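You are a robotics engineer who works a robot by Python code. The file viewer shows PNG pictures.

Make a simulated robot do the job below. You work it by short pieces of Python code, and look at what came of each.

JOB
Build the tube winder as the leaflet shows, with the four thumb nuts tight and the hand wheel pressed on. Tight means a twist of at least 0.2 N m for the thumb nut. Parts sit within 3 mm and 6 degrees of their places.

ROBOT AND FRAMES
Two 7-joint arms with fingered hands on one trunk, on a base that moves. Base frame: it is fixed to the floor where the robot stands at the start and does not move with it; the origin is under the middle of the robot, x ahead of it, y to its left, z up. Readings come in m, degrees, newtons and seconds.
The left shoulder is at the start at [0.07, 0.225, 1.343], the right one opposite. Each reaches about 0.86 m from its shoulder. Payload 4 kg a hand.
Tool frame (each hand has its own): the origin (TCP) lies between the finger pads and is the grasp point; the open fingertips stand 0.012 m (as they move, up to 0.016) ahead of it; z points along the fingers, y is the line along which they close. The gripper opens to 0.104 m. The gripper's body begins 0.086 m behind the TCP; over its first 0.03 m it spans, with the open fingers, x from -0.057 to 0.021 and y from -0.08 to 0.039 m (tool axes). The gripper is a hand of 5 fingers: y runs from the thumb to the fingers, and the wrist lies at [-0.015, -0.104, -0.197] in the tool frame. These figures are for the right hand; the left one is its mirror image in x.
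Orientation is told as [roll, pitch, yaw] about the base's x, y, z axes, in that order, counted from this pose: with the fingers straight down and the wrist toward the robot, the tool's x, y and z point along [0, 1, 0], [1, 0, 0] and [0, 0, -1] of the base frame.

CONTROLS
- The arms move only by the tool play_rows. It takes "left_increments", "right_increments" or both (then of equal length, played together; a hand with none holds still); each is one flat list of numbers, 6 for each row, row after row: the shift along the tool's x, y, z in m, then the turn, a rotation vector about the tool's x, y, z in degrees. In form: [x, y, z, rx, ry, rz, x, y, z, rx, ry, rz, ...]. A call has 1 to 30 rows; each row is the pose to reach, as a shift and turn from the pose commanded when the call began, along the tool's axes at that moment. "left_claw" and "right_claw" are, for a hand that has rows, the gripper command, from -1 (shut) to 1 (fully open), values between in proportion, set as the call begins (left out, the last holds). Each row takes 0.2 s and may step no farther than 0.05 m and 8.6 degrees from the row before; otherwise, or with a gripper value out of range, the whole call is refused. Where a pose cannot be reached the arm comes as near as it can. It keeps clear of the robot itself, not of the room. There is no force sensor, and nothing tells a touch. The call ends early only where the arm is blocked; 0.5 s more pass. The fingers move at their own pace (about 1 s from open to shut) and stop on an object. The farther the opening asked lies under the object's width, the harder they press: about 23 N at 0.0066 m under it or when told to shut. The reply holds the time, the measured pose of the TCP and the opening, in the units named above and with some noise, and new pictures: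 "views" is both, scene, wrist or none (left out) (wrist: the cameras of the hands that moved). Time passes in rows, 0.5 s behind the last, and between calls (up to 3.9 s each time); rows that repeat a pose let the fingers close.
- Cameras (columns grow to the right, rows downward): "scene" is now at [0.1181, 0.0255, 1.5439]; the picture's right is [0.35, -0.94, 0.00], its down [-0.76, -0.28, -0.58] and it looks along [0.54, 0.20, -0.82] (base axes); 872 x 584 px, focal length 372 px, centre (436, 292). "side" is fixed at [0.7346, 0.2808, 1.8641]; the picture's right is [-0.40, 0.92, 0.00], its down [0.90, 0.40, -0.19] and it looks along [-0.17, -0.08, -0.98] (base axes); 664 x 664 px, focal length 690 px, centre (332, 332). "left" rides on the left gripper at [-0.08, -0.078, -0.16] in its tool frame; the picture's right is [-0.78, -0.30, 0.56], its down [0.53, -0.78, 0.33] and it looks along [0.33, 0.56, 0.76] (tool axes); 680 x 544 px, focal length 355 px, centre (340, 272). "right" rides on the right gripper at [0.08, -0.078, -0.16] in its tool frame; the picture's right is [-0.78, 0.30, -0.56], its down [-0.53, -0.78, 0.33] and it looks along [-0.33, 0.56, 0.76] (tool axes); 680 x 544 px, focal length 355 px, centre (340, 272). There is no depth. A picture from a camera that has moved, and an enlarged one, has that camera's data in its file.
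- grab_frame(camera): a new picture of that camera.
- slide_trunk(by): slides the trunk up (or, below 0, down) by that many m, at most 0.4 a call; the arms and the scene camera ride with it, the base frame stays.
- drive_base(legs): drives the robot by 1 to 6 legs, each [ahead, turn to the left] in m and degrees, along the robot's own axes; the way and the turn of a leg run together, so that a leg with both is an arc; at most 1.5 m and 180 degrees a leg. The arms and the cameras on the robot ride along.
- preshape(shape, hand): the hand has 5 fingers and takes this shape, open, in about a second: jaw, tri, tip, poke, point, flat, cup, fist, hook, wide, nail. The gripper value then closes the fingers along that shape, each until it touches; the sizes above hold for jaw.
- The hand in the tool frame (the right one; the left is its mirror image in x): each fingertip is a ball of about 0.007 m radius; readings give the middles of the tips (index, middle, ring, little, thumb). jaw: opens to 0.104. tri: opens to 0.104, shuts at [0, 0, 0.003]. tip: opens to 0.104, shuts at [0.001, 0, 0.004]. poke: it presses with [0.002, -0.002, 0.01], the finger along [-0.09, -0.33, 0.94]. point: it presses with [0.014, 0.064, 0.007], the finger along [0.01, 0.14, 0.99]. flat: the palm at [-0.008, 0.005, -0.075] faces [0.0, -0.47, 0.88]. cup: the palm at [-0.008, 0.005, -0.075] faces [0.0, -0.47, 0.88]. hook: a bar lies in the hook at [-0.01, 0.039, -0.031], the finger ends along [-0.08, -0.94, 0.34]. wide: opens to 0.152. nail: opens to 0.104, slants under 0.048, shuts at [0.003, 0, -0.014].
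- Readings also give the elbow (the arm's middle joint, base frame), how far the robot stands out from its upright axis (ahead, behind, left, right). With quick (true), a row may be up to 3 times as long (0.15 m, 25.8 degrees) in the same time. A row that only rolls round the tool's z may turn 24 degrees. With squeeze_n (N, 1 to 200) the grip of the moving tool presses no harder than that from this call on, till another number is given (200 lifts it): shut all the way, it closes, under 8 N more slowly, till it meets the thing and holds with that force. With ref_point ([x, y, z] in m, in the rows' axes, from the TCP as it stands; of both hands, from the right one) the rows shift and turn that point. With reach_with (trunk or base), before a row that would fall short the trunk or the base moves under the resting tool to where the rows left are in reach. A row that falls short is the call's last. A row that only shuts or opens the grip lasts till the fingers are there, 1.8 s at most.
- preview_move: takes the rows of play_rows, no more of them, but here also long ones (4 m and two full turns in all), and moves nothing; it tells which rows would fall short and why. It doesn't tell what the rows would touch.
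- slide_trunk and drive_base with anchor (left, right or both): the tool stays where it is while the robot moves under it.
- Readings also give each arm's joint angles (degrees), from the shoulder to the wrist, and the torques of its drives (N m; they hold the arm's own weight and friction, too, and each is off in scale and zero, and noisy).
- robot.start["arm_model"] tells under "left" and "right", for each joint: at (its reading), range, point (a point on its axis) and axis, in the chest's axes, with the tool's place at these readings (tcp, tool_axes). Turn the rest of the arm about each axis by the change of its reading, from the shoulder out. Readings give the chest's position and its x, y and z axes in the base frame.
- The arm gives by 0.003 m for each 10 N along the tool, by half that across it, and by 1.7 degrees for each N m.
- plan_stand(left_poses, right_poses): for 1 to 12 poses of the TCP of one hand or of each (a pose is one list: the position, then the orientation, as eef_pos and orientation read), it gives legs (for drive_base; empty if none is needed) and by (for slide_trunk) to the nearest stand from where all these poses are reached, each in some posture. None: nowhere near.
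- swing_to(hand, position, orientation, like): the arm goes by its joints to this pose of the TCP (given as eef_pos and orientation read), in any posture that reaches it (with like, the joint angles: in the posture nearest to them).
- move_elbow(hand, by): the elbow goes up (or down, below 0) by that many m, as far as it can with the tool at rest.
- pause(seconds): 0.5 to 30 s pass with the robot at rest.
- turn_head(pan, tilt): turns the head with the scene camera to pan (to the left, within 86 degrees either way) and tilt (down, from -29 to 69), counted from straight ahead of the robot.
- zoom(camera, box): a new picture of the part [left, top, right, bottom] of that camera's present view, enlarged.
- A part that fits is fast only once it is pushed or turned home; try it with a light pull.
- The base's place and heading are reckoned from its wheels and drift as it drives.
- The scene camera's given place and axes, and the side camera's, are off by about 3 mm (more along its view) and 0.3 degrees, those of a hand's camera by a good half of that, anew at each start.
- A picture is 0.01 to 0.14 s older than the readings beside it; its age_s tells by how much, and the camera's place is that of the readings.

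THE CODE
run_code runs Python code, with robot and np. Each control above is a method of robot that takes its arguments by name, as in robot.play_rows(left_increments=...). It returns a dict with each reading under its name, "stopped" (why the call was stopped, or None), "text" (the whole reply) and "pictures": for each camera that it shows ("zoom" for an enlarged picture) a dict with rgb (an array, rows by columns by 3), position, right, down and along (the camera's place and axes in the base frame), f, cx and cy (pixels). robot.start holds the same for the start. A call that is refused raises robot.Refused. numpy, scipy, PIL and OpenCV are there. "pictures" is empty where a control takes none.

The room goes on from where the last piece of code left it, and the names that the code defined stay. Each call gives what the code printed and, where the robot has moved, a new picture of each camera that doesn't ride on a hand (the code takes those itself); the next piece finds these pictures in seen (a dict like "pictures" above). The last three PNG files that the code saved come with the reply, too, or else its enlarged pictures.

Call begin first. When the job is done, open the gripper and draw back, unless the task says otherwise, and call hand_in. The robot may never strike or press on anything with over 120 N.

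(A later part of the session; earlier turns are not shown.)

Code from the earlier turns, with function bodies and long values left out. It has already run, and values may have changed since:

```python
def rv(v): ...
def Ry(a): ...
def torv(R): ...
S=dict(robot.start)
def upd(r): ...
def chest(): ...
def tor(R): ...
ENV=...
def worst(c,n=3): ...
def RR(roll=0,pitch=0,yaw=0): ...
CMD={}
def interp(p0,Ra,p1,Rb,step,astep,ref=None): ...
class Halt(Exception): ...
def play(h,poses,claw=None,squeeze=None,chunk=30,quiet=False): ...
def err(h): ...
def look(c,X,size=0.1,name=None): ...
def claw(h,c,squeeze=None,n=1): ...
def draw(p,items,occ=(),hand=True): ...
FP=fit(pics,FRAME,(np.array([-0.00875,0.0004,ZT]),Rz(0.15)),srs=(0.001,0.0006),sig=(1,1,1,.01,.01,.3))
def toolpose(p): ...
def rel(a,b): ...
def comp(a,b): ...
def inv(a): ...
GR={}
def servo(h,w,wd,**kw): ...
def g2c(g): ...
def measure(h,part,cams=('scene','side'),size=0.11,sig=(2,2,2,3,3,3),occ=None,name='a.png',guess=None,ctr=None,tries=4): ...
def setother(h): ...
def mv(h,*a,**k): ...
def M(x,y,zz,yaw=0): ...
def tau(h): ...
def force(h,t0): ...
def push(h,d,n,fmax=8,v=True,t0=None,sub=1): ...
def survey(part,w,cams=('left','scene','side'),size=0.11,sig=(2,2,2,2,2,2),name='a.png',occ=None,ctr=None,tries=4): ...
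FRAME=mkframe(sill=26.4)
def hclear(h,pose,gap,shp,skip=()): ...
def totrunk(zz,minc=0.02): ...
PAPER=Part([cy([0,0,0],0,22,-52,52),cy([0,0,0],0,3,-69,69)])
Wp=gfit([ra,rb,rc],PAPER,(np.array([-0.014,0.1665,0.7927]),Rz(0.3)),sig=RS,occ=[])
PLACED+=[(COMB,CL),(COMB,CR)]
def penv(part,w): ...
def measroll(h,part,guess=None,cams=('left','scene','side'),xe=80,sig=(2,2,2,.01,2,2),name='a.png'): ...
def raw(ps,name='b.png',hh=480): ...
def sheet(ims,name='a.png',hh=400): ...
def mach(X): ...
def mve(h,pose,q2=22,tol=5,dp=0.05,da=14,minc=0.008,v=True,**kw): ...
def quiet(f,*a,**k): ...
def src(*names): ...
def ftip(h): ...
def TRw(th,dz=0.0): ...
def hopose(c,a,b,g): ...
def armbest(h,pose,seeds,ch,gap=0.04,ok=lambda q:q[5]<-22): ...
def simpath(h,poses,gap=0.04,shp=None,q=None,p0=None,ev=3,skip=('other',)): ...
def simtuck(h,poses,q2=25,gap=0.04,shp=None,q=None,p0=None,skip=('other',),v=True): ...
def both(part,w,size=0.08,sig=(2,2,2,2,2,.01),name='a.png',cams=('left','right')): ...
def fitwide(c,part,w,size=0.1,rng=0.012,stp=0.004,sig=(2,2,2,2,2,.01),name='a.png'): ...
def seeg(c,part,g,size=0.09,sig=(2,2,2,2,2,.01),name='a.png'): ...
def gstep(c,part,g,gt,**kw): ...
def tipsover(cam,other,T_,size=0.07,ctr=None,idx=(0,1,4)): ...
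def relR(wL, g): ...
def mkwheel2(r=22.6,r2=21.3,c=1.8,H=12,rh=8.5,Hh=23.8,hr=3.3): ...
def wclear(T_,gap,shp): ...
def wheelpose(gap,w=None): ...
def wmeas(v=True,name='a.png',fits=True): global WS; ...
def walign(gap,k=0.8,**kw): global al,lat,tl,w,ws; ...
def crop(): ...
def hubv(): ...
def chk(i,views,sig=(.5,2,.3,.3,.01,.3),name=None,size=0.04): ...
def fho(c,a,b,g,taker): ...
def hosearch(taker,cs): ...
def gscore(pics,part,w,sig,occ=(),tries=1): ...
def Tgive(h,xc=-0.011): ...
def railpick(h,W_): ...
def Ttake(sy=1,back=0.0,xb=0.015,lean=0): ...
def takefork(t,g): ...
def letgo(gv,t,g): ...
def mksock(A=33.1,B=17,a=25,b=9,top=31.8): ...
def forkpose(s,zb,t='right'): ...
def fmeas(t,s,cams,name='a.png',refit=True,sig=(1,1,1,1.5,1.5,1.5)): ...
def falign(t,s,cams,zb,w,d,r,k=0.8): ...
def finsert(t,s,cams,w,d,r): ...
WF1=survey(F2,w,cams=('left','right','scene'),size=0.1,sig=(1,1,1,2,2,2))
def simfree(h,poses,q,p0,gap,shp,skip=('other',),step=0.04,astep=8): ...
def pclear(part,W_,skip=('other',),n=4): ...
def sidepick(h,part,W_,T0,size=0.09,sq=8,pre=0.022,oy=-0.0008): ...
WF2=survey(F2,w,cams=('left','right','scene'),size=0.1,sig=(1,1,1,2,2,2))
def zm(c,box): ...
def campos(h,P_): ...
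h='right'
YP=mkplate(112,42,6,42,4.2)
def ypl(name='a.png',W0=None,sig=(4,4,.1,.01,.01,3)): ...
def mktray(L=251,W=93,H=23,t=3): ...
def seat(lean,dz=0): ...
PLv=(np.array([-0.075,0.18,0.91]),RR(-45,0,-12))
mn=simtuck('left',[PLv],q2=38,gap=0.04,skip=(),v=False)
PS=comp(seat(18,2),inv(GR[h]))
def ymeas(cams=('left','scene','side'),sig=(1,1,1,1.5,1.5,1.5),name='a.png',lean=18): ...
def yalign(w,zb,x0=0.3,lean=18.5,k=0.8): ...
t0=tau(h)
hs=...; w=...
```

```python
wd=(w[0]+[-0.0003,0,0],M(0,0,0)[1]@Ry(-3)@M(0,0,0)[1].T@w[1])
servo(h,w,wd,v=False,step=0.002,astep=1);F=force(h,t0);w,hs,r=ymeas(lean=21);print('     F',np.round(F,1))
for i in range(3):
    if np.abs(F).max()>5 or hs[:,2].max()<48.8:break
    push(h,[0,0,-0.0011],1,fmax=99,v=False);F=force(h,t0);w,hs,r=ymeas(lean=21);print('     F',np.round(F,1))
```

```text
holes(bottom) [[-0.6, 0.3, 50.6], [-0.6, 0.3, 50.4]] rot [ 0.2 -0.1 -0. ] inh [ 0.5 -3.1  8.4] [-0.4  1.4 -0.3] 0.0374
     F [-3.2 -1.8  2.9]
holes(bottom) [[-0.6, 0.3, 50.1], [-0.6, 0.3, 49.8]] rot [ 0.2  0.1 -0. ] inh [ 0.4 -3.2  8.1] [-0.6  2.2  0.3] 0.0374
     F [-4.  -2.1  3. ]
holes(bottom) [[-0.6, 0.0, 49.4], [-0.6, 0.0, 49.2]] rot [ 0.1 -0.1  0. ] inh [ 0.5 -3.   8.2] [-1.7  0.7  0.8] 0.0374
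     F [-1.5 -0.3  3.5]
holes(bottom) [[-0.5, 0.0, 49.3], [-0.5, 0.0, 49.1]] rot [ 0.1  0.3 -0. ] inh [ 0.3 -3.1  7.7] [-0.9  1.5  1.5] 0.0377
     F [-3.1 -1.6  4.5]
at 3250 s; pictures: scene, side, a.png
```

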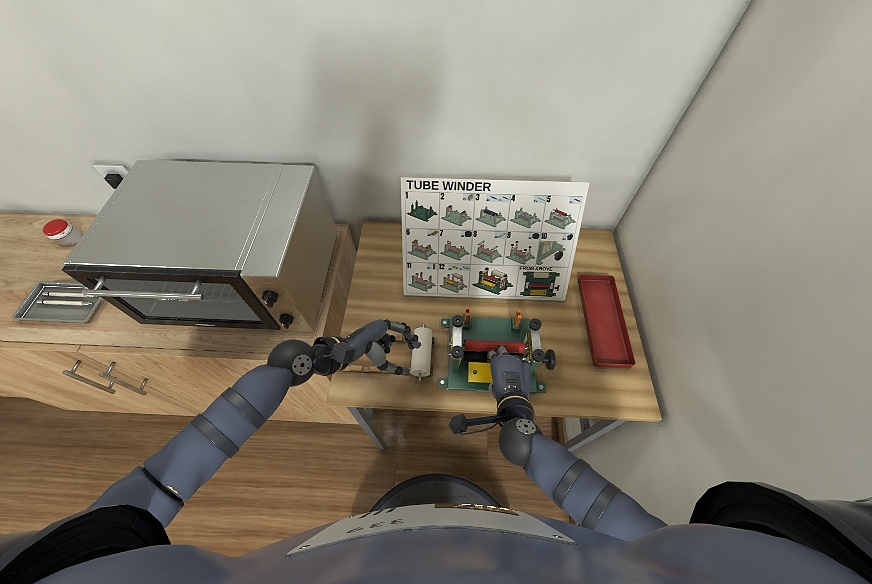

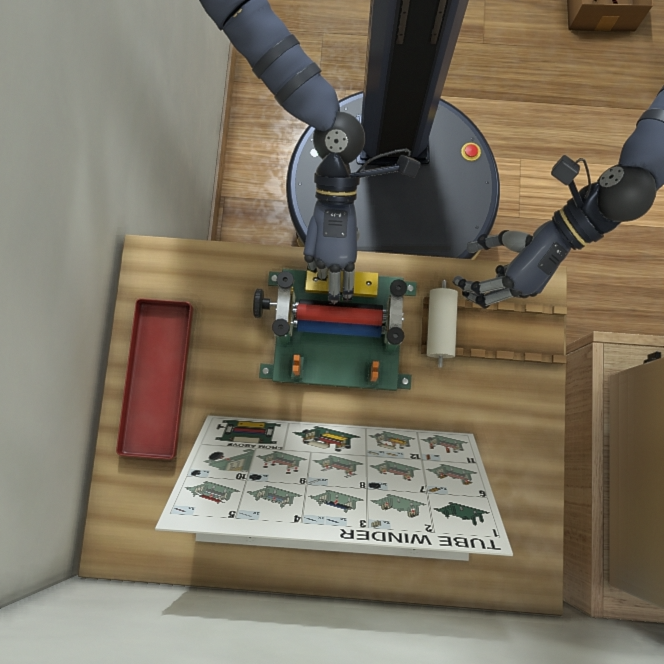

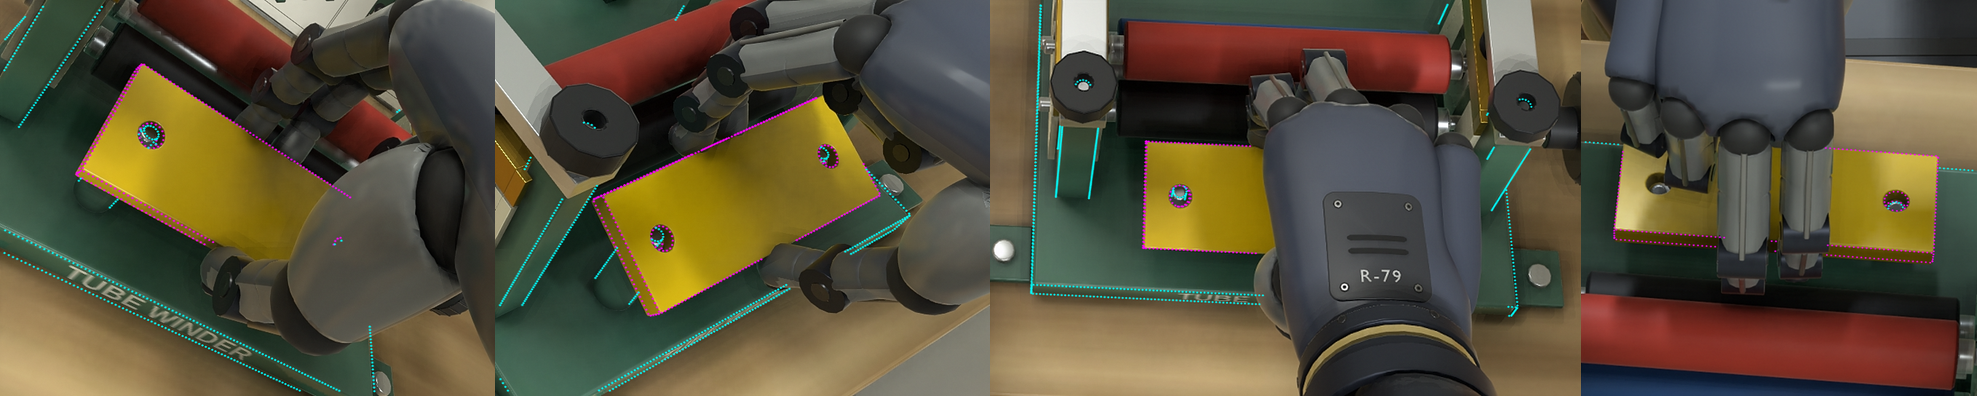

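```python
R_=CMD[h][1];P1=(CMD[h][0]+R_@[0,-0.0025,-0.0005],R_)
play(h,[P1]*4,g2c(0.047));print(S['right_finger_gap'],ftip(h),np.round(force(h,t0),1))
Ws=(M(-54,0,45)[0],seat(0)[1])
raw([look(c_,Ws[0],0.14) for c_ in('right','left','scene')],'a.png',450)
```

```text
0.0439 [[9.6, 28.8, 3.4], [-9.3, 28.6, 4.3], [0.2, -31.5, 2.7]] [ 2.3  0.  -0.1]
at 3251 s; pictures: scene, side, a.png
```

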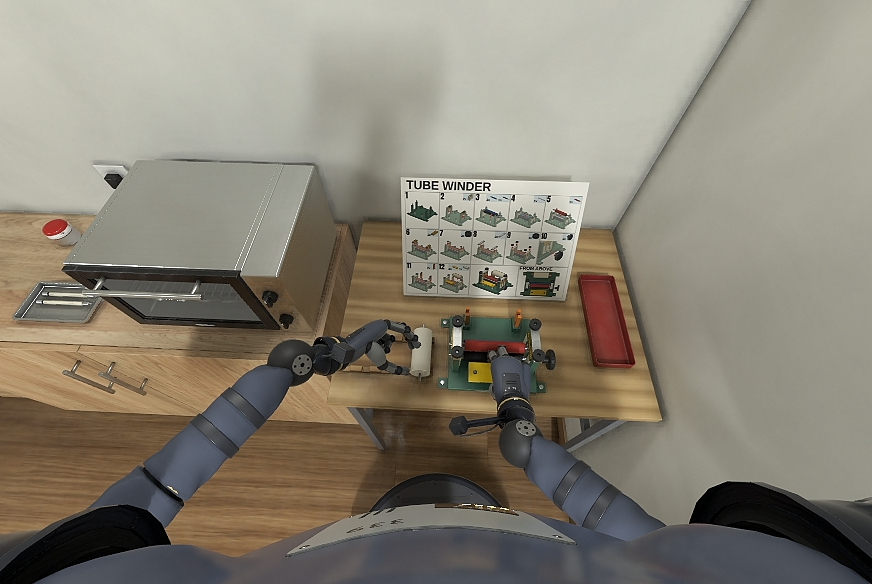

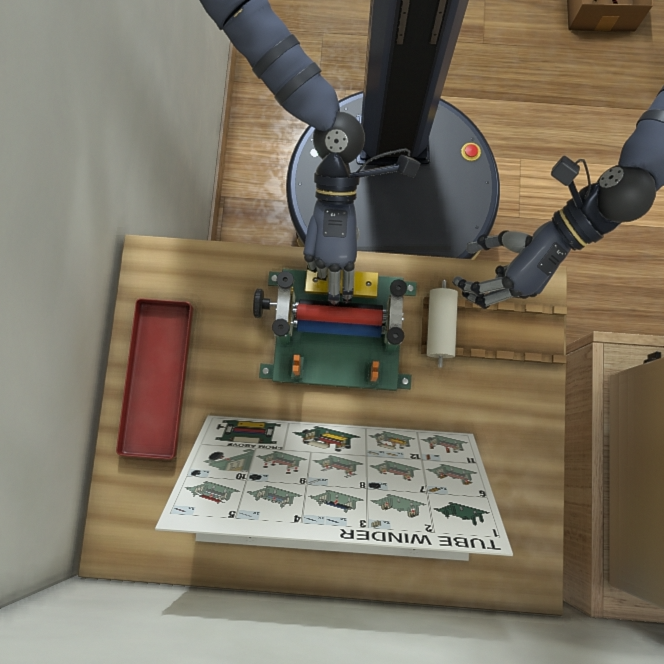

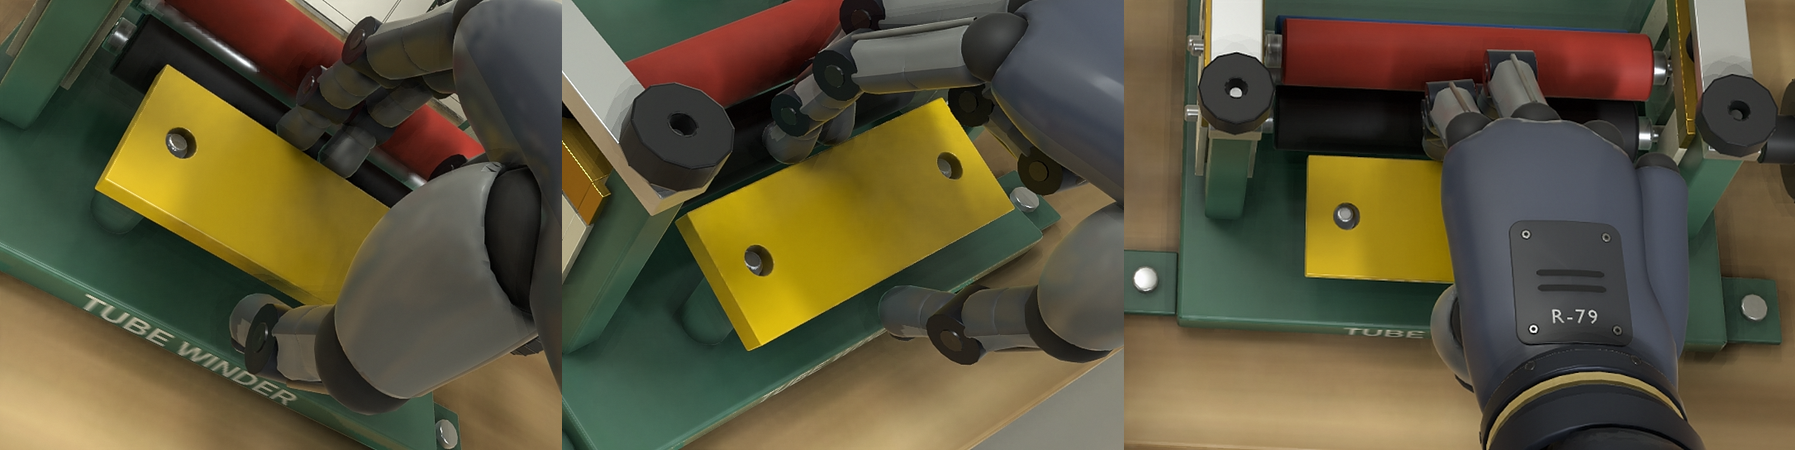

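```python
def ysurv(w0,cams=('right','left','scene','side'),sig=(2,2,2,3,8,2),name='a.png'):
    w=quiet(survey,YP,w0,cams=cams,size=0.14,sig=sig,name=name,tries=6)
    hs=[(mach(w[0]+w[1]@[sx*0.042,0,0])-[-54,sx*42,0]).round(2).tolist() for sx in(1,-1)];print('holes',hs,'rot',torv(w[1]@seat(0)[1].T).round(1));return w
upd(robot.pause(seconds=1))
wy=ysurv((M(-54.5,0,48.5)[0],seat(18)[1]))
```

```text
holes [[-0.1, -0.3, 46.3], [0.0, -0.3, 46.1]] rot [0.1 0.2 0. ]
at 3253 s; pictures: scene, side, a.png
```

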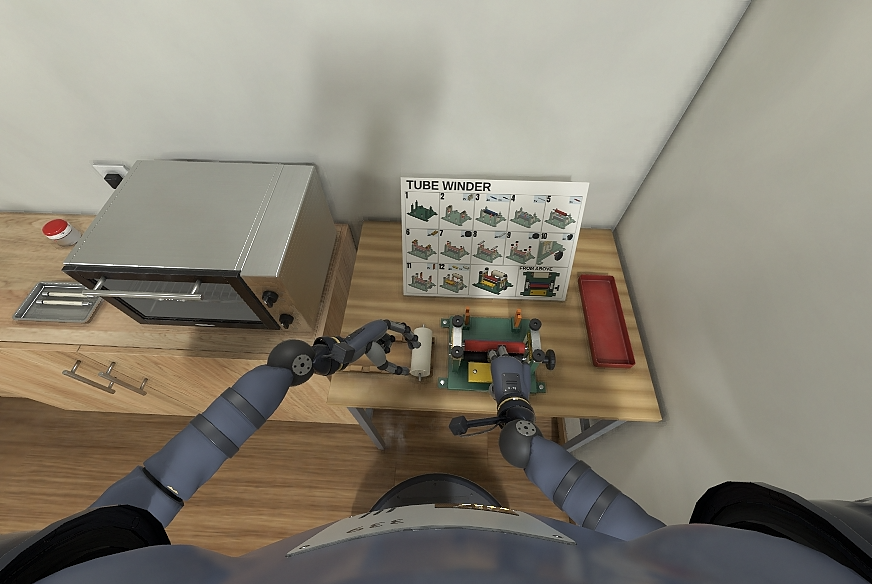

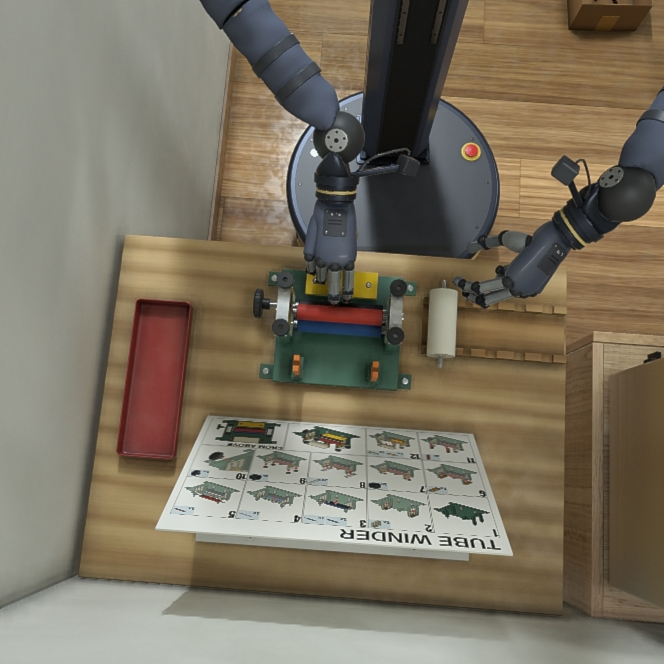

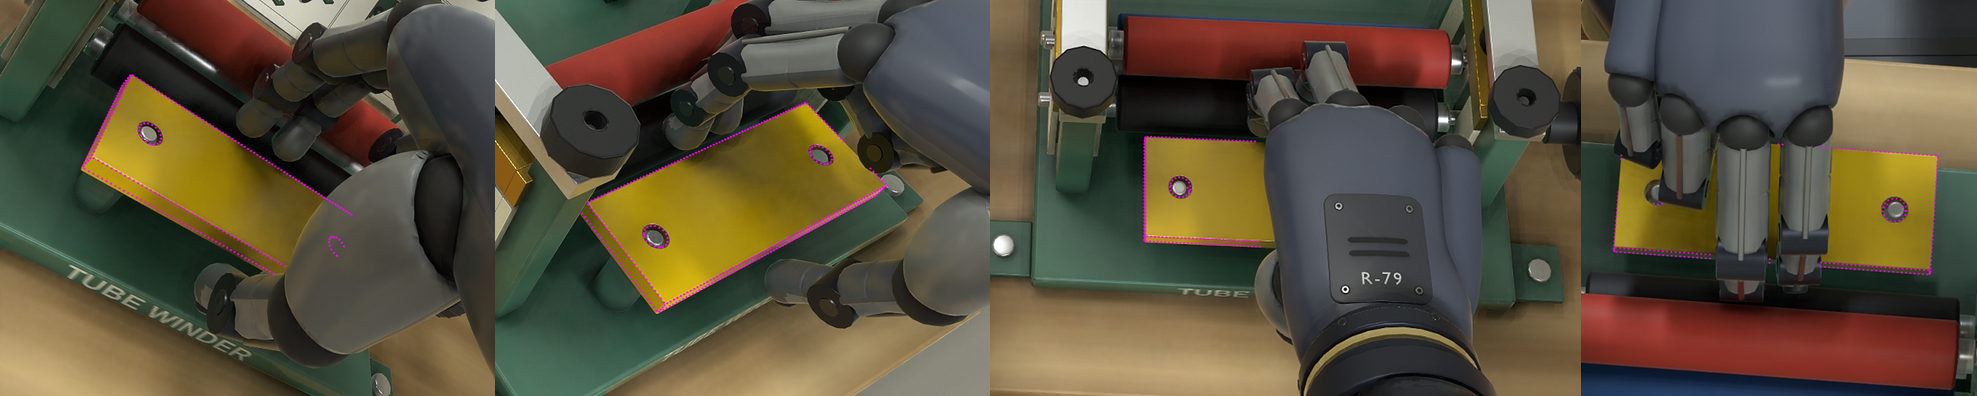

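```python
R_=CMD[h][1]
mv(h,d=list(R_@[0,-0.002,-0.012]),free=False,check=False,v=False,step=0.004)
mv(h,d=list(R_@[0,0,-0.025]),free=False,check=False,v=False,step=0.01)
mve(h,(np.array([-0.06,-0.04,0.92]),RR(0,-10,5)),q2=22,dp=0.03)
WYP=ysurv(wy,sig=(1,1,1,1,1,1))
PLACED.append((YP,WYP));ENV['yplate']=penv(YP,WYP)
print(Wp,PAPER.X.min(0),PAPER.X.max(0));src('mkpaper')
```

```text
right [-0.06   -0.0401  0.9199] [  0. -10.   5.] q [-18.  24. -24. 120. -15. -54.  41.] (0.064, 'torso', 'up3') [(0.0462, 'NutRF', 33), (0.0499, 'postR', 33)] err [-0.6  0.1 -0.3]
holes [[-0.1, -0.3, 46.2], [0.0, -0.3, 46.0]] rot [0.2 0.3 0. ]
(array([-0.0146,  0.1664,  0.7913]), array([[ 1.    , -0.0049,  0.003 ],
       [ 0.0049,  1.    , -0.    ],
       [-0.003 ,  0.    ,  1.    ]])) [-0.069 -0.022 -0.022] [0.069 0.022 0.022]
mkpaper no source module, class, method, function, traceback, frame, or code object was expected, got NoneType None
at 3261 s; pictures: scene, side, a.png
```

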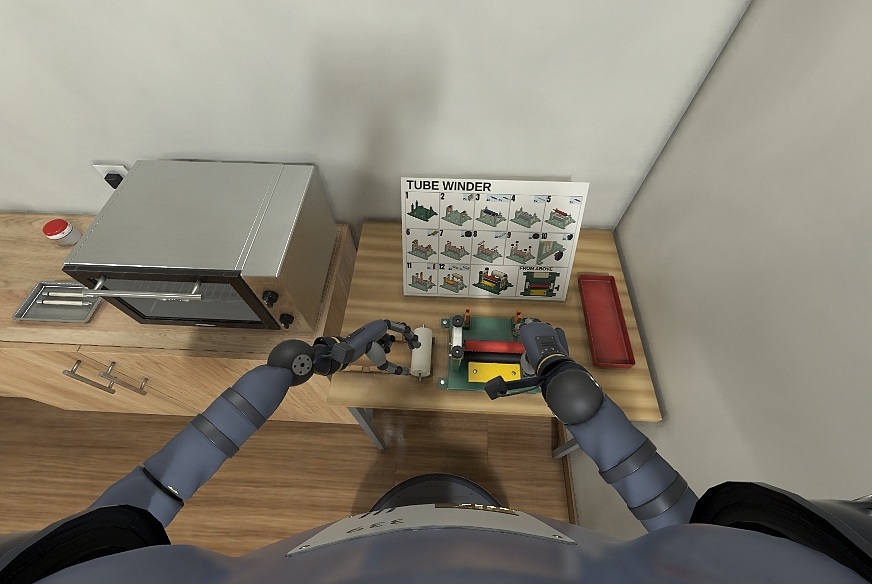

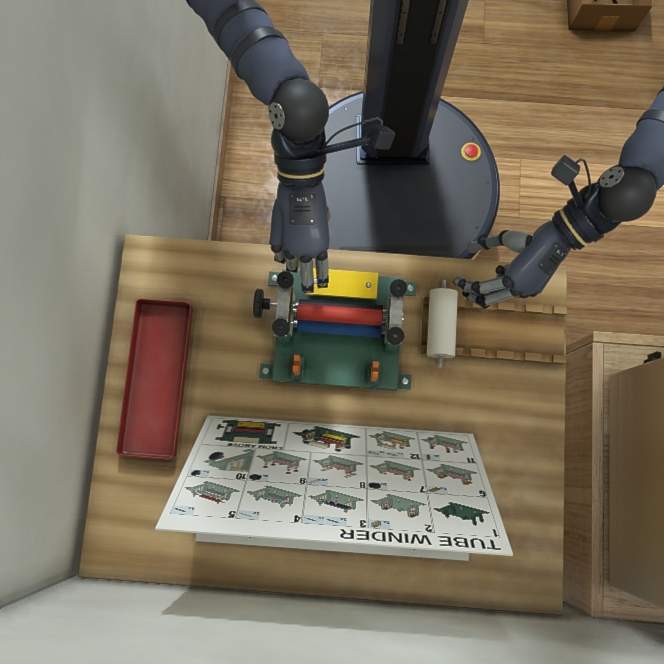

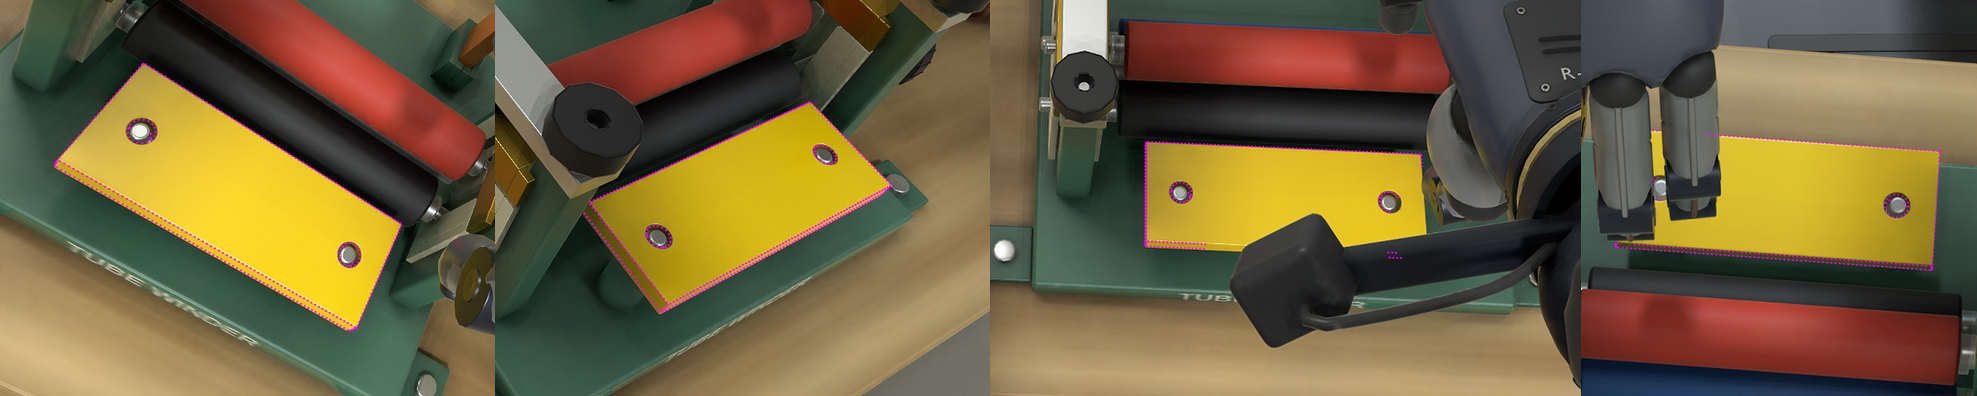

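```python
Wp=survey(PAPER,Wp,cams=('left','scene','side'),size=0.18,sig=(2,2,1,.01,1,1),occ=[(FRAME,FP)]);print(Wp[0],Wp[1][:,0])
nL=WF2[0]+WF2[1]@[0.0327-0.011+0.003,0,0.00415];nR=WF1[0]+WF1[1]@[0.0327-0.011+0.003,0,0.00415];print(mach(nL),mach(nR))
ch=chest();ctr=(nL+nR)/2
for hh_,y1,seeds in(('right',90,[[15,21,-33,86,58,-69,-63],[10,20,-40,100,20,-70,20]]),('left',-90,[[10,25,-20,90,60,-80,-60],[20,20,-60,100,10,-70,60]])):
  P1=(Wp[0]+[0,0,0.002],RR(0,0,y1));P2=(ctr+[0,0,0.002],RR(0,0,0))
  print(hh_,worst(hclear(hh_,P1,0.056,'tri',('other','paper')),3),worst(hclear(hh_,P2,0.054,'tri',('other','paper')),3))
  for fw,dz in((0,-0.06),(0,-0.12),(0.1,-0.06)):
    ch2=(ch[0]+ch[1]@[fw,0,0]+[0,0,dz],ch[1]);print('  ',fw,dz,armbest(hh_,P1,seeds,ch2),armbest(hh_,P2,seeds[::-1],ch2))
```

```text
gfit [-14.7 163.6 791.3] [0.   0.2  0.35] scores [0.75, 0.74, 0.74, 0.74] final 0.73
[-0.0147  0.1636  0.7913] [ 1.      0.0062 -0.0035]
[82.  60.1 70.4] [ 81.4 -59.7  69.7]
right [(0.0122, 'red', 18), (0.0136, 'black', 17), (0.0153, 'capL', 15)] [(0.0248, 'red', 17), (0.0255, 'blue', 19), (0.0288, 'forkR', 46)]
   0 -0.06 (90, [32, 15, -61, 71, 65, -51, -51], (0.06, 'torso', 'up3')) (90, [19, 24, -44, 91, 2, -64, 52], (0.07, 'torso', 'up3'))
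   0 -0.12 (90, [30, 16, -53, 82, 58, -62, -45], (0.06, 'torso', 'up3')) (90, [18, 22, -37, 100, 3, -74, 45], (0.067, 'torso', 'up3'))
   0.1 -0.06 (90, [21, 22, -62, 91, 51, -51, -37], (0.065, 'torso', 'up3')) (90, [1, 25, -38, 108, -8, -68, 52], (0.065, 'torso', 'up3'))
left [(0.0022, 'red', 29), (0.0078, 'capL', 29), (0.0089, 'postL', 29)] [(0.0248, 'red', 17), (0.0255, 'blue', 19), (0.0281, 'forkL', 46)]
   0 -0.06 (90, [39, 21, -70, 69, 81, -52, -65], (0.079, 'torso', 'up3')) (47, [55, -11, -101, 54, 23, -60, 87], (0.035, 'torso', 'up3'))
   0 -0.12 (90, [42, 25, -68, 81, 79, -57, -56], (0.09, 'torso', 'up3')) (65, [60, -7, -97, 65, 26, -68, 85], (0.049, 'torso', 'up3'))
   0.1 -0.06 (90, [28, 29, -70, 91, 66, -49, -51], (0.081, 'oven', 'fore4')) (53, [49, -6, -102, 74, 13, -75, 95], (0.036, 'torso', 'up3'))
at 3261 s; pictures: a.png
```

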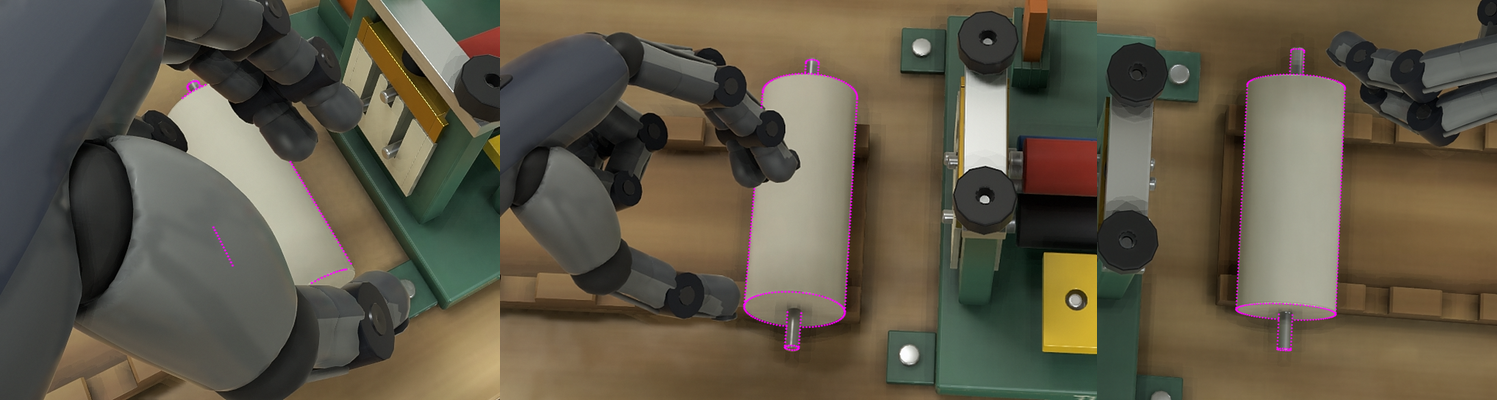

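```python
ENV['paper']=penv(PAPER,Wp)
setother('left');PLp=(np.array([-0.02,0.40,1.16]),RR(-45,-5,-12))
mn=simtuck('left',[(np.array([-0.07,0.22,1.02]),CMD['left'][1]),PLp],q2=36,gap=0.04,skip=(),v=False);print(mn)
if mn[0]<0.03:raise Halt('left')
mve('left',(np.array([-0.07,0.22,1.02]),CMD['left'][1]),q2=36,tol=8,dp=0.06);mve('left',PLp,q2=36,tol=8,dp=0.06)
h='right';mve(h,(np.array([-0.01,-0.02,1.0]),RR(0,0,30)),q2=22,dp=0.04)
totrunk(1.335)
print(claw(h,g2c(0.056),squeeze=14,n=3),ftip(h))
setother(h);Pk=(Wp[0]+[0,0,0.002],RR(0,0,90.35))
print(simtuck(h,[(np.array([-0.01,0.1,0.94]),RR(0,0,75)),(Pk[0]+[0,0.008,0.13],Pk[1]),(Pk[0]+[0,0,0.04],Pk[1]),Pk],q2=18,gap=0.056,skip=('paper',)))
```

```text
(0.089, 28.342696601424024, array([  9.6577,  35.3808,  12.7247, 106.3651,  84.7958, -82.5929,   6.9355]))
left [-0.0701  0.2201  1.02  ] [-44.9  -0.  -12. ] q [  3.  41. -28. 115.  64. -44.  25.] (0.105, 'torso', 'up3') [(0.1378, 'oven', 13), (0.1743, 'NutLF', 33)] err [-0.9  0.4  0.1]
left [-0.02    0.4001  1.16  ] [-45.  -5. -12.] q [  8.  40.  10. 106.  88. -78.   7.] (0.109, 'torso', 'up3') [(0.1607, 'oven', 43), (0.3509, 'leaf', 31)] err [-0.3  0.7 -0. ]
right [-0.01   -0.02    1.0002] [-0.  0. 30.] q [  2.  24. -17. 121.  23. -76.   3.] (0.064, 'torso', 'up3') [(0.1199, 'NutRF', 19), (0.1244, 'postR', 19)] err [ 0.3 -0.3  1.5]
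trunk by -0.062 (0.063, 'NutRF', 'hand19')
t 3277.4 chest [-0.4712  0.1024  1.3346] head 5.01 stopped None
left [-0.0195  0.3999  1.0983] [-44.9  -4.9 -12. ] gap 0.0381 tri q [8.5, 39.9, 9.8, 106.5, 88.0, -77.8, 7.4] elb [-0.382  0.554  1.086]
right [-0.0103 -0.0199  0.9382] [-0.2  0.1 30.1] gap 0.0465 tri q [2.0, 23.5, -17.5, 120.7, 22.8, -76.2, 3.2] elb [-0.341 -0.239  1.03 ]
trunk stopped: None
0.0541 [[10.1, 34.5, 3.6], [-8.9, 35.0, 3.5], [-1.4, -34.6, 2.3]]
[-0.01   0.01   0.939] [4, 19, -17, 118, 27, -79, -10]  (0.066, 'torso') (0.051, 'torso') [(0.0614, 'NutLB', 26)]
[-0.01   0.04   0.939] [9, 19, -21, 114, 34, -79, -17]  (0.053, 'torso') (0.053, 'torso') [(0.0532, 'NutLB', 33)]
[-0.01  0.07  0.94] [14, 18, -26, 110, 40, -80, -25]  (0.053, 'torso') (0.053, 'torso') [(0.0529, 'NutLB', 33)]
[-0.01  0.1   0.94] [21, 18, -32, 104, 47, -79, -31]  (0.052, 'torso') (0.059, 'torso') [(0.0569, 'NutLF', 19)]
[-0.012  0.136  0.932] [27, 18, -42, 98, 52, -75, -33]  (0.052, 'torso') (0.064, 'torso') [(0.0494, 'NutLF', 19)]
[-0.015  0.172  0.923] [37, 18, -54, 92, 60, -68, -35]  (0.057, 'torso') (0.072, 'torso') [(0.0581, 'postL', 19)]
[-0.015  0.168  0.878] [34, 18, -55, 86, 60, -63, -41]  (0.068, 'torso') (0.068, 'torso') [(0.0304, 'postL', 20)]
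[-0.015  0.164  0.833] [34, 17, -60, 79, 63, -57, -45]  (0.062, 'torso') (0.067, 'torso') [(0.0168, 'capL', 17)]
[-0.015  0.164  0.793] [40, 18, -74, 71, 73, -45, -47]  (0.06, 'torso') (0.074, 'torso') [(0.0122, 'red', 18)]
(0.0122, 26.2179053678431, array([ 39.5918,  18.077 , -73.6677,  71.241 ,  72.5162, -44.5439, -47.3247]))
at 3278 s; pictures: scene, side
```

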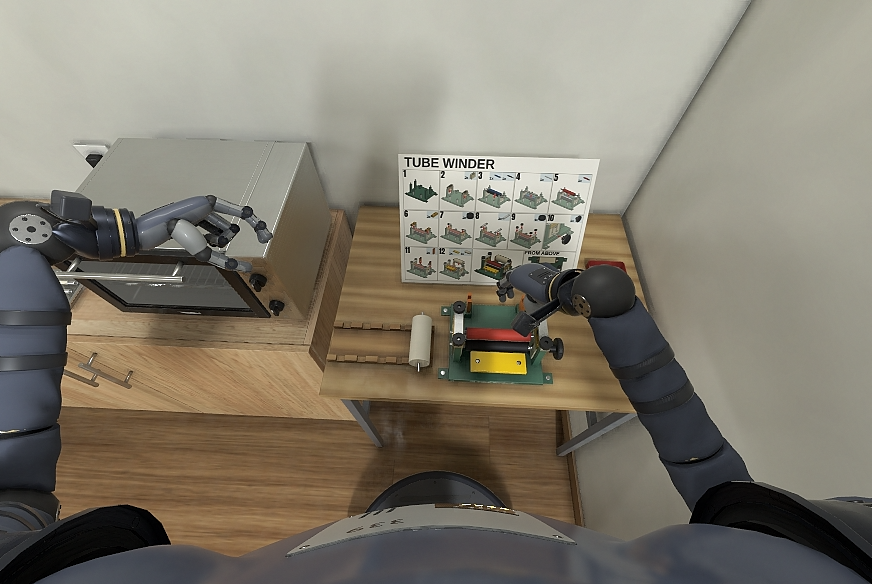

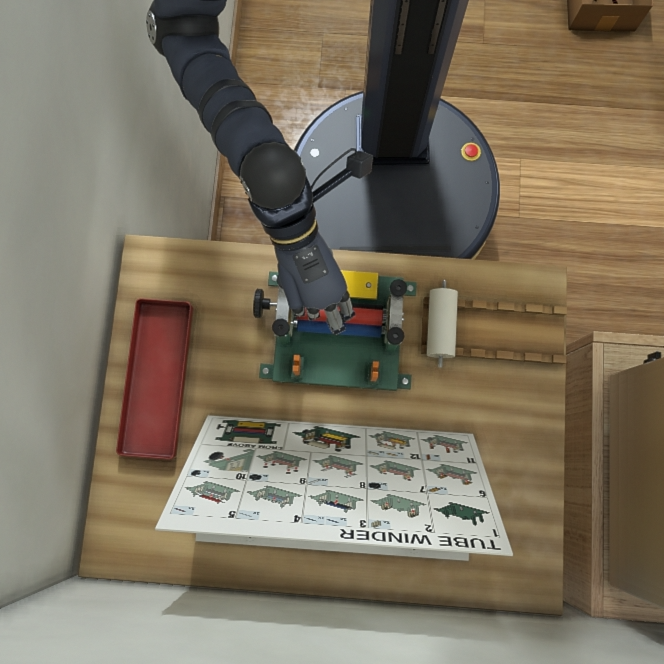

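```python
mve(h,(np.array([-0.01,0.1,0.94]),RR(0,0,75)),q2=18)
mve(h,(Pk[0]+[0,0.008,0.13],Pk[1]),q2=18)
mve(h,(Pk[0]+[0,0.002,0.05],Pk[1]),q2=18,minc=0.005)
Wp=survey(PAPER,Wp,cams=('right','left','scene'),size=0.18,sig=(2,2,1,.01,1,1),occ=[(FRAME,FP)],name=None)
tp=toolpose(survey.pics[0]);o=tp[0]-Wp[0];print('hand rel',(o*1000).round(1),tor(tp[1]).round(2))
mv(h,d=[-o[0],-o[1]+0.0008,0.028-o[2]],free=False,check=False,v=False,step=0.01)
ENV.pop('paper',None)
print(push(h,[0,0,-0.026],6,fmax=4,v=False))
Wk=survey(PAPER,Wp,cams=('right','left','scene'),size=0.18,sig=(2,2,1,.01,1,1),occ=[(FRAME,FP)]);tp=toolpose(survey.pics[0]);print('hand rel',((tp[0]-Wk[0])*1000).round(1))
```

```text
right [-0.0103  0.1001  0.94  ] [-0.  0. 75.] q [ 19.  15. -29. 104.  45. -82. -33.] (0.051, 'torso', 'up3') [(0.0568, 'NutLF', 19), (0.0585, 'postL', 19)] err [-1.2  0.6 -0.1]
right [-0.0148  0.1715  0.9233] [-0.   0.  90.3] q [ 30.  13. -45.  92.  54. -76. -40.] (0.055, 'torso', 'up3') [(0.0587, 'postL', 19), (0.0588, 'NutLF', 19)] err [-0.3 -0.8 -0.2]
right [-0.0147  0.1657  0.8434] [ 0.   0.  90.3] q [ 32.  16. -55.  80.  60. -60. -45.] (0.062, 'torso', 'up3') [(0.0206, 'postL', 17), (0.0207, 'BarL', 17)] err [0.4 0.4 0.7]
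gfit [-14.5 163.5 791.5] [0.   0.01 0.33] scores [0.68, 0.68, 0.68, 0.68] final 0.68
hand rel [-0.8  4.4 52. ] [-0.04 -0.1  90.53]
True
gfit [-14.5 163.5 791.4] [0.   0.1  0.28] scores [0.69, 0.69, 0.69, 0.69] final 0.68
hand rel [0.3 1.4 2.5]
at 3293 s; pictures: scene, side, a.png
```

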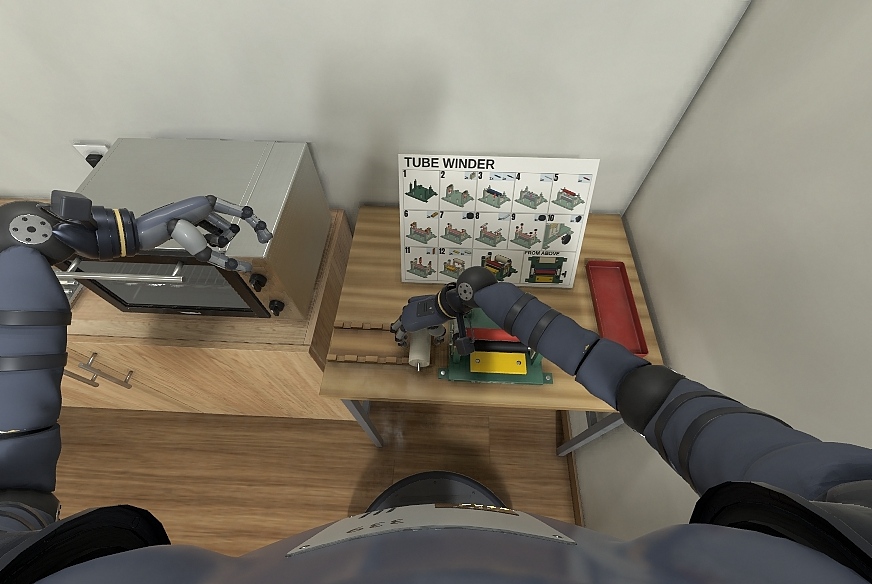

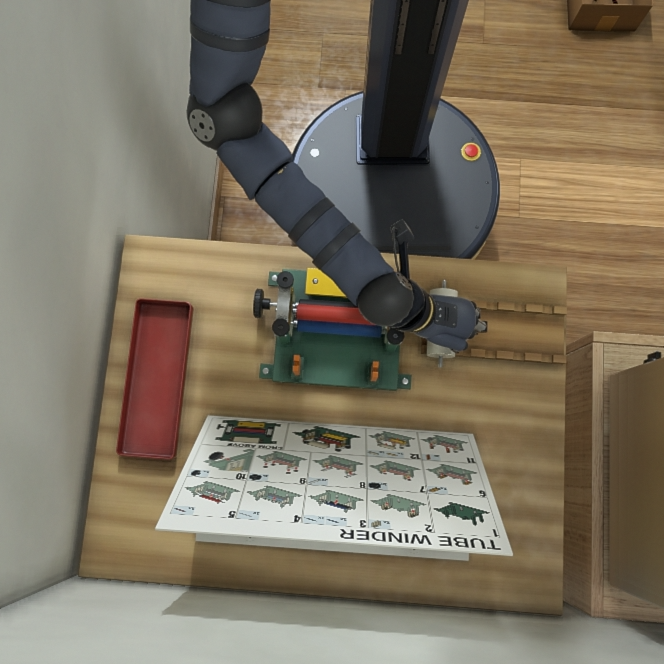

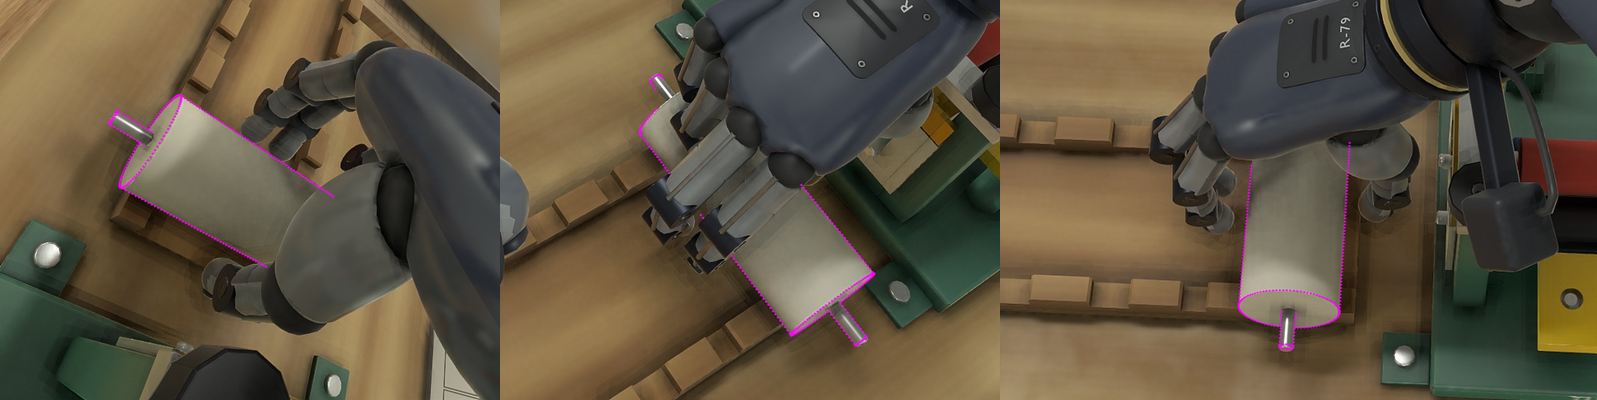

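```python
print(claw(h,-1,squeeze=13,n=5),ftip(h))
GR[h]=rel(tp,Wk)
mv(h,d=[0,0.001,0.012],free=False,check=False,v=False,step=0.004)
def pmeas(cams=('left','scene','side'),sig=(1,1,1,1.5,1.5,1.5),name='a.png',guess=None):
    w=quiet(measroll,'right',PAPER,guess=guess,cams=cams,xe=58,sig=(*sig[:3],.01,*sig[4:]),name=name);g=GR['right']
    print('inh',(g[0]*1000).round(1),g[1][:,0].round(3),'gap',S['right_finger_gap'],'at',mach(w[0]));return w
w=pmeas(cams=('left','scene'),sig=(2,2,2,2,2,2),name=None)
upd(robot.pause(seconds=4));w=pmeas(cams=('left','scene'));print(ftip(h))
```

```text
0.0384 [[8.7, 25.7, 4.1], [-9.1, 25.6, 4.2], [-0.3, -27.7, 2.9]]
inh [ 0.2 -1.8  3. ] [-1.     0.002  0.001] gap 0.038 at [ -4.6 163.2  45.8]
inh [ 0.3 -1.9  2.8] [-1.    -0.006 -0.001] gap 0.038 at [ -4.8 163.1  45.9]
[[8.7, 25.7, 4.1], [-9.1, 25.6, 4.2], [-0.3, -27.9, 3.5]]
at 3303 s; pictures: scene, side, a.png
```

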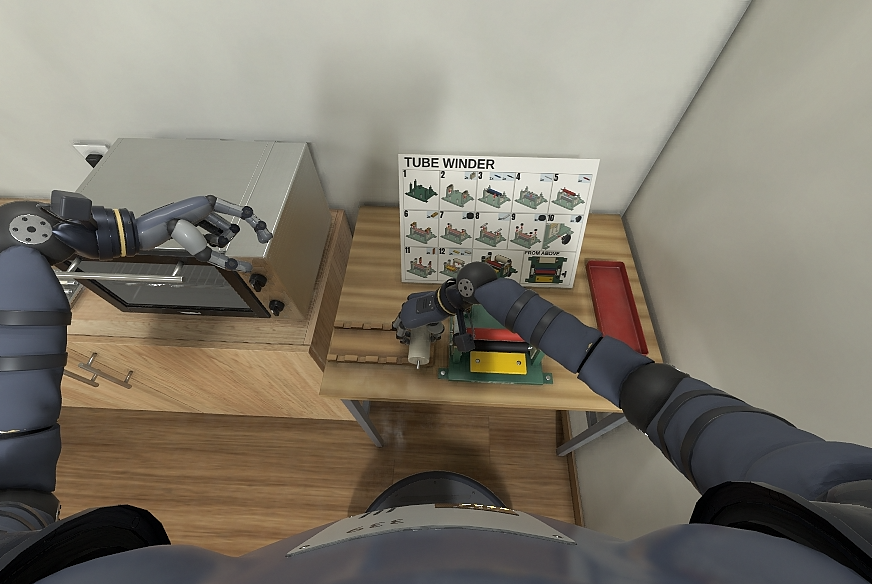

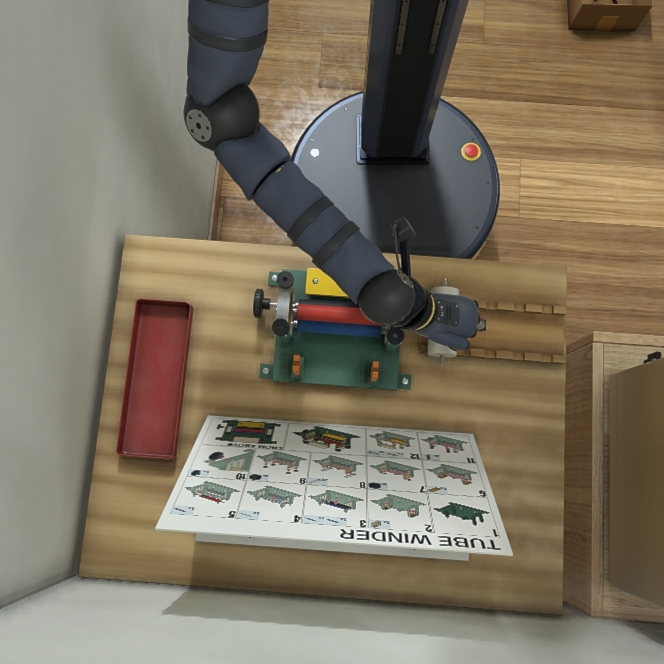

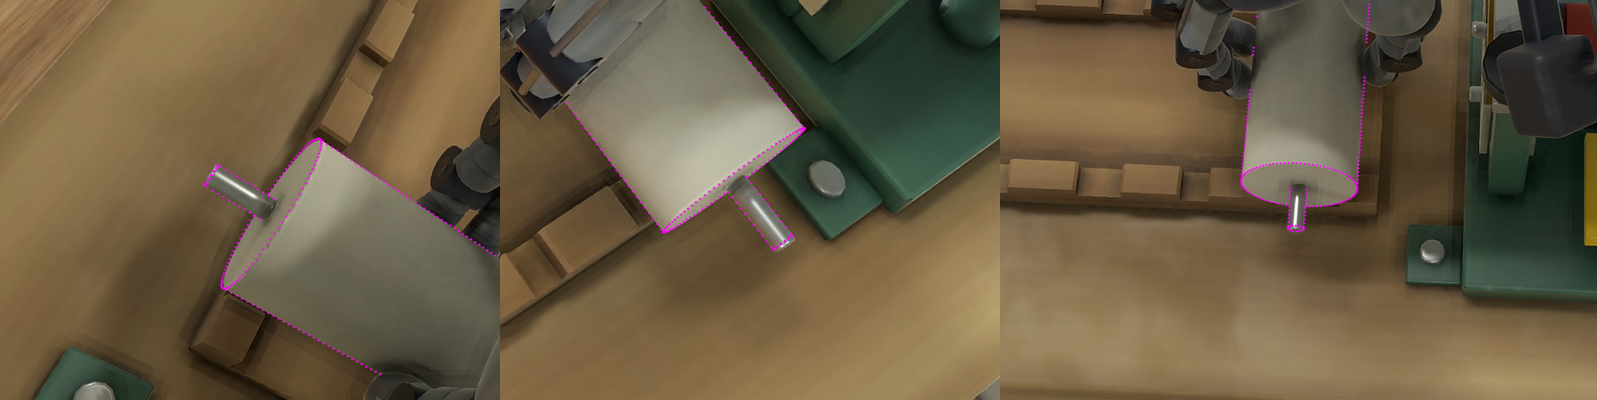

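```python
ax=(nR-nL)/np.linalg.norm(nR-nL);zz_=np.array([0,0,1.]);yy_=np.cross(zz_,ax);yy_/=np.linalg.norm(yy_)
cy_=M(81.7,0,70)[0];WPt=(np.array([ctr[0],cy_[1],ctr[2]]),np.c_[ax,yy_,np.cross(ax,yy_)]);PP=comp(WPt,inv(GR[h]));print(mach(WPt[0]),PP[0],tor(PP[1]))
wayP=[(np.array([-0.015,0.172,0.86]),CMD[h][1]),(np.array([-0.012,0.172,0.935]),CMD[h][1]),(np.array([0.06,0.04,0.935]),RR(0,0,30)),(PP[0]+[0,0,0.1],PP[1]),(PP[0]+[0,0,0.028],PP[1])]
pv=CMD[h];mn=1
for P_ in wayP:
    mn=min([mn]+[pclear(PAPER,comp(a,GR[h]),skip=('other','rails'),n=1)[0][0] for a in interp(*pv,*P_,0.01,4)]);print(mn);pv=P_
setother(h);m2=simtuck(h,wayP,q2=20,gap=0.04,skip=(),v=False);print(m2)
if min(mn,m2[0])>0.008:
    for P_ in wayP:mve(h,P_,q2=20,dp=0.04,step=0.02,minc=0.005)
    setother('left');PLv=(np.array([0.0,0.2,0.97]),RR(-45,0,-12));m3=simtuck('left',[PLv],q2=36,gap=0.04,skip=(),v=False);print(m3)
    if m3[0]>0.03:mve('left',PLv,q2=36,tol=8,dp=0.06)
    w=pmeas(sig=(2,2,2,2,2,2))
```

```text
[81.7 -0.  70. ] [0.075  0.0006 0.8309] [ 0.4417 -0.0471  0.3277]
0.0317
0.0317
0.0317
0.0317
0.0037
(0.025, 34.466429729674786, array([ 15.8747,  20.4614, -35.3615,  95.6718,   1.5032, -68.3744,  43.4404]))
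at 3303 s; pictures: none, as the robot has not moved
```

```python
wayP[-1]=(PP[0]+[0,0,0.04],PP[1])
for P_ in wayP:mve(h,P_,q2=20,dp=0.04,step=0.02,minc=0.005)
setother('left');PLv=(np.array([0.0,0.2,0.97]),RR(-45,0,-12));m3=simtuck('left',[PLv],q2=36,gap=0.04,skip=(),v=False);print(m3)
if m3[0]>0.03:mve('left',PLv,q2=36,tol=8,dp=0.06)
w=pmeas(sig=(2,2,2,2,2,2))
```

```text
right [-0.015   0.1721  0.8601] [-0.   0.  90.3] q [ 48.  22. -80.  83.  73. -46. -34.] (0.091, 'torso', 'up3') [(0.0337, 'postL', 17), (0.0365, 'BarL', 17)] err [0.4 1.2 0.9]
right [-0.0119  0.1721  0.935 ] [-0.   0.  90.3] q [ 41.  20. -59.  92.  64. -66. -32.] (0.081, 'torso', 'up3') [(0.0734, 'postL', 19), (0.0735, 'NutLF', 19)] err [0.5 0.1 1. ]
right [0.06   0.0401 0.9349] [ 0.  0. 30.] q [ 19.  21. -31. 105.  22. -73.  11.] (0.065, 'torso', 'up3') [(0.0628, 'NutLB', 26), (0.0675, 'postL', 26)] err [ 0.   0.7 -0.6]
right [0.075  0.0007 0.9308] [ 0.4 -0.   0.3] q [ 16.  15. -26. 105.   1. -81.  34.] (0.048, 'torso', 'up3') [(0.0838, 'NutLB', 19), (0.0839, 'NutRB', 19)] err [ 0.1  0.8 -0.4]
right [0.075  0.0007 0.8707] [ 0.5 -0.   0.3] q [ 15.  19. -32.  97.   1. -70.  40.] (0.055, 'torso', 'up3') [(0.0512, 'forkL', 26), (0.0512, 'forkR', 33)] err [-0.   1.2 -1.6]
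(0.074, 34.53688197061031, array([ 17.5274,  35.7769, -35.3554, 104.5701,  65.5439, -46.595 ,  26.8364]))
left [0.0001 0.2003 0.97  ] [-45.  -0. -12.] q [ 13.  30. -27. 105.  63. -54.  22.] (0.081, 'torso', 'up3') [(0.1089, 'oven', 1), (0.1248, 'NutLB', 26)] err [ 0.3  1.3 -0.2]
inh [-0.1 -1.8  2.8] [-1.    -0.002  0.023] gap 0.0374 at [ 82.7  -0.1 110.2]
at 3325 s; pictures: scene, side, a.png
```

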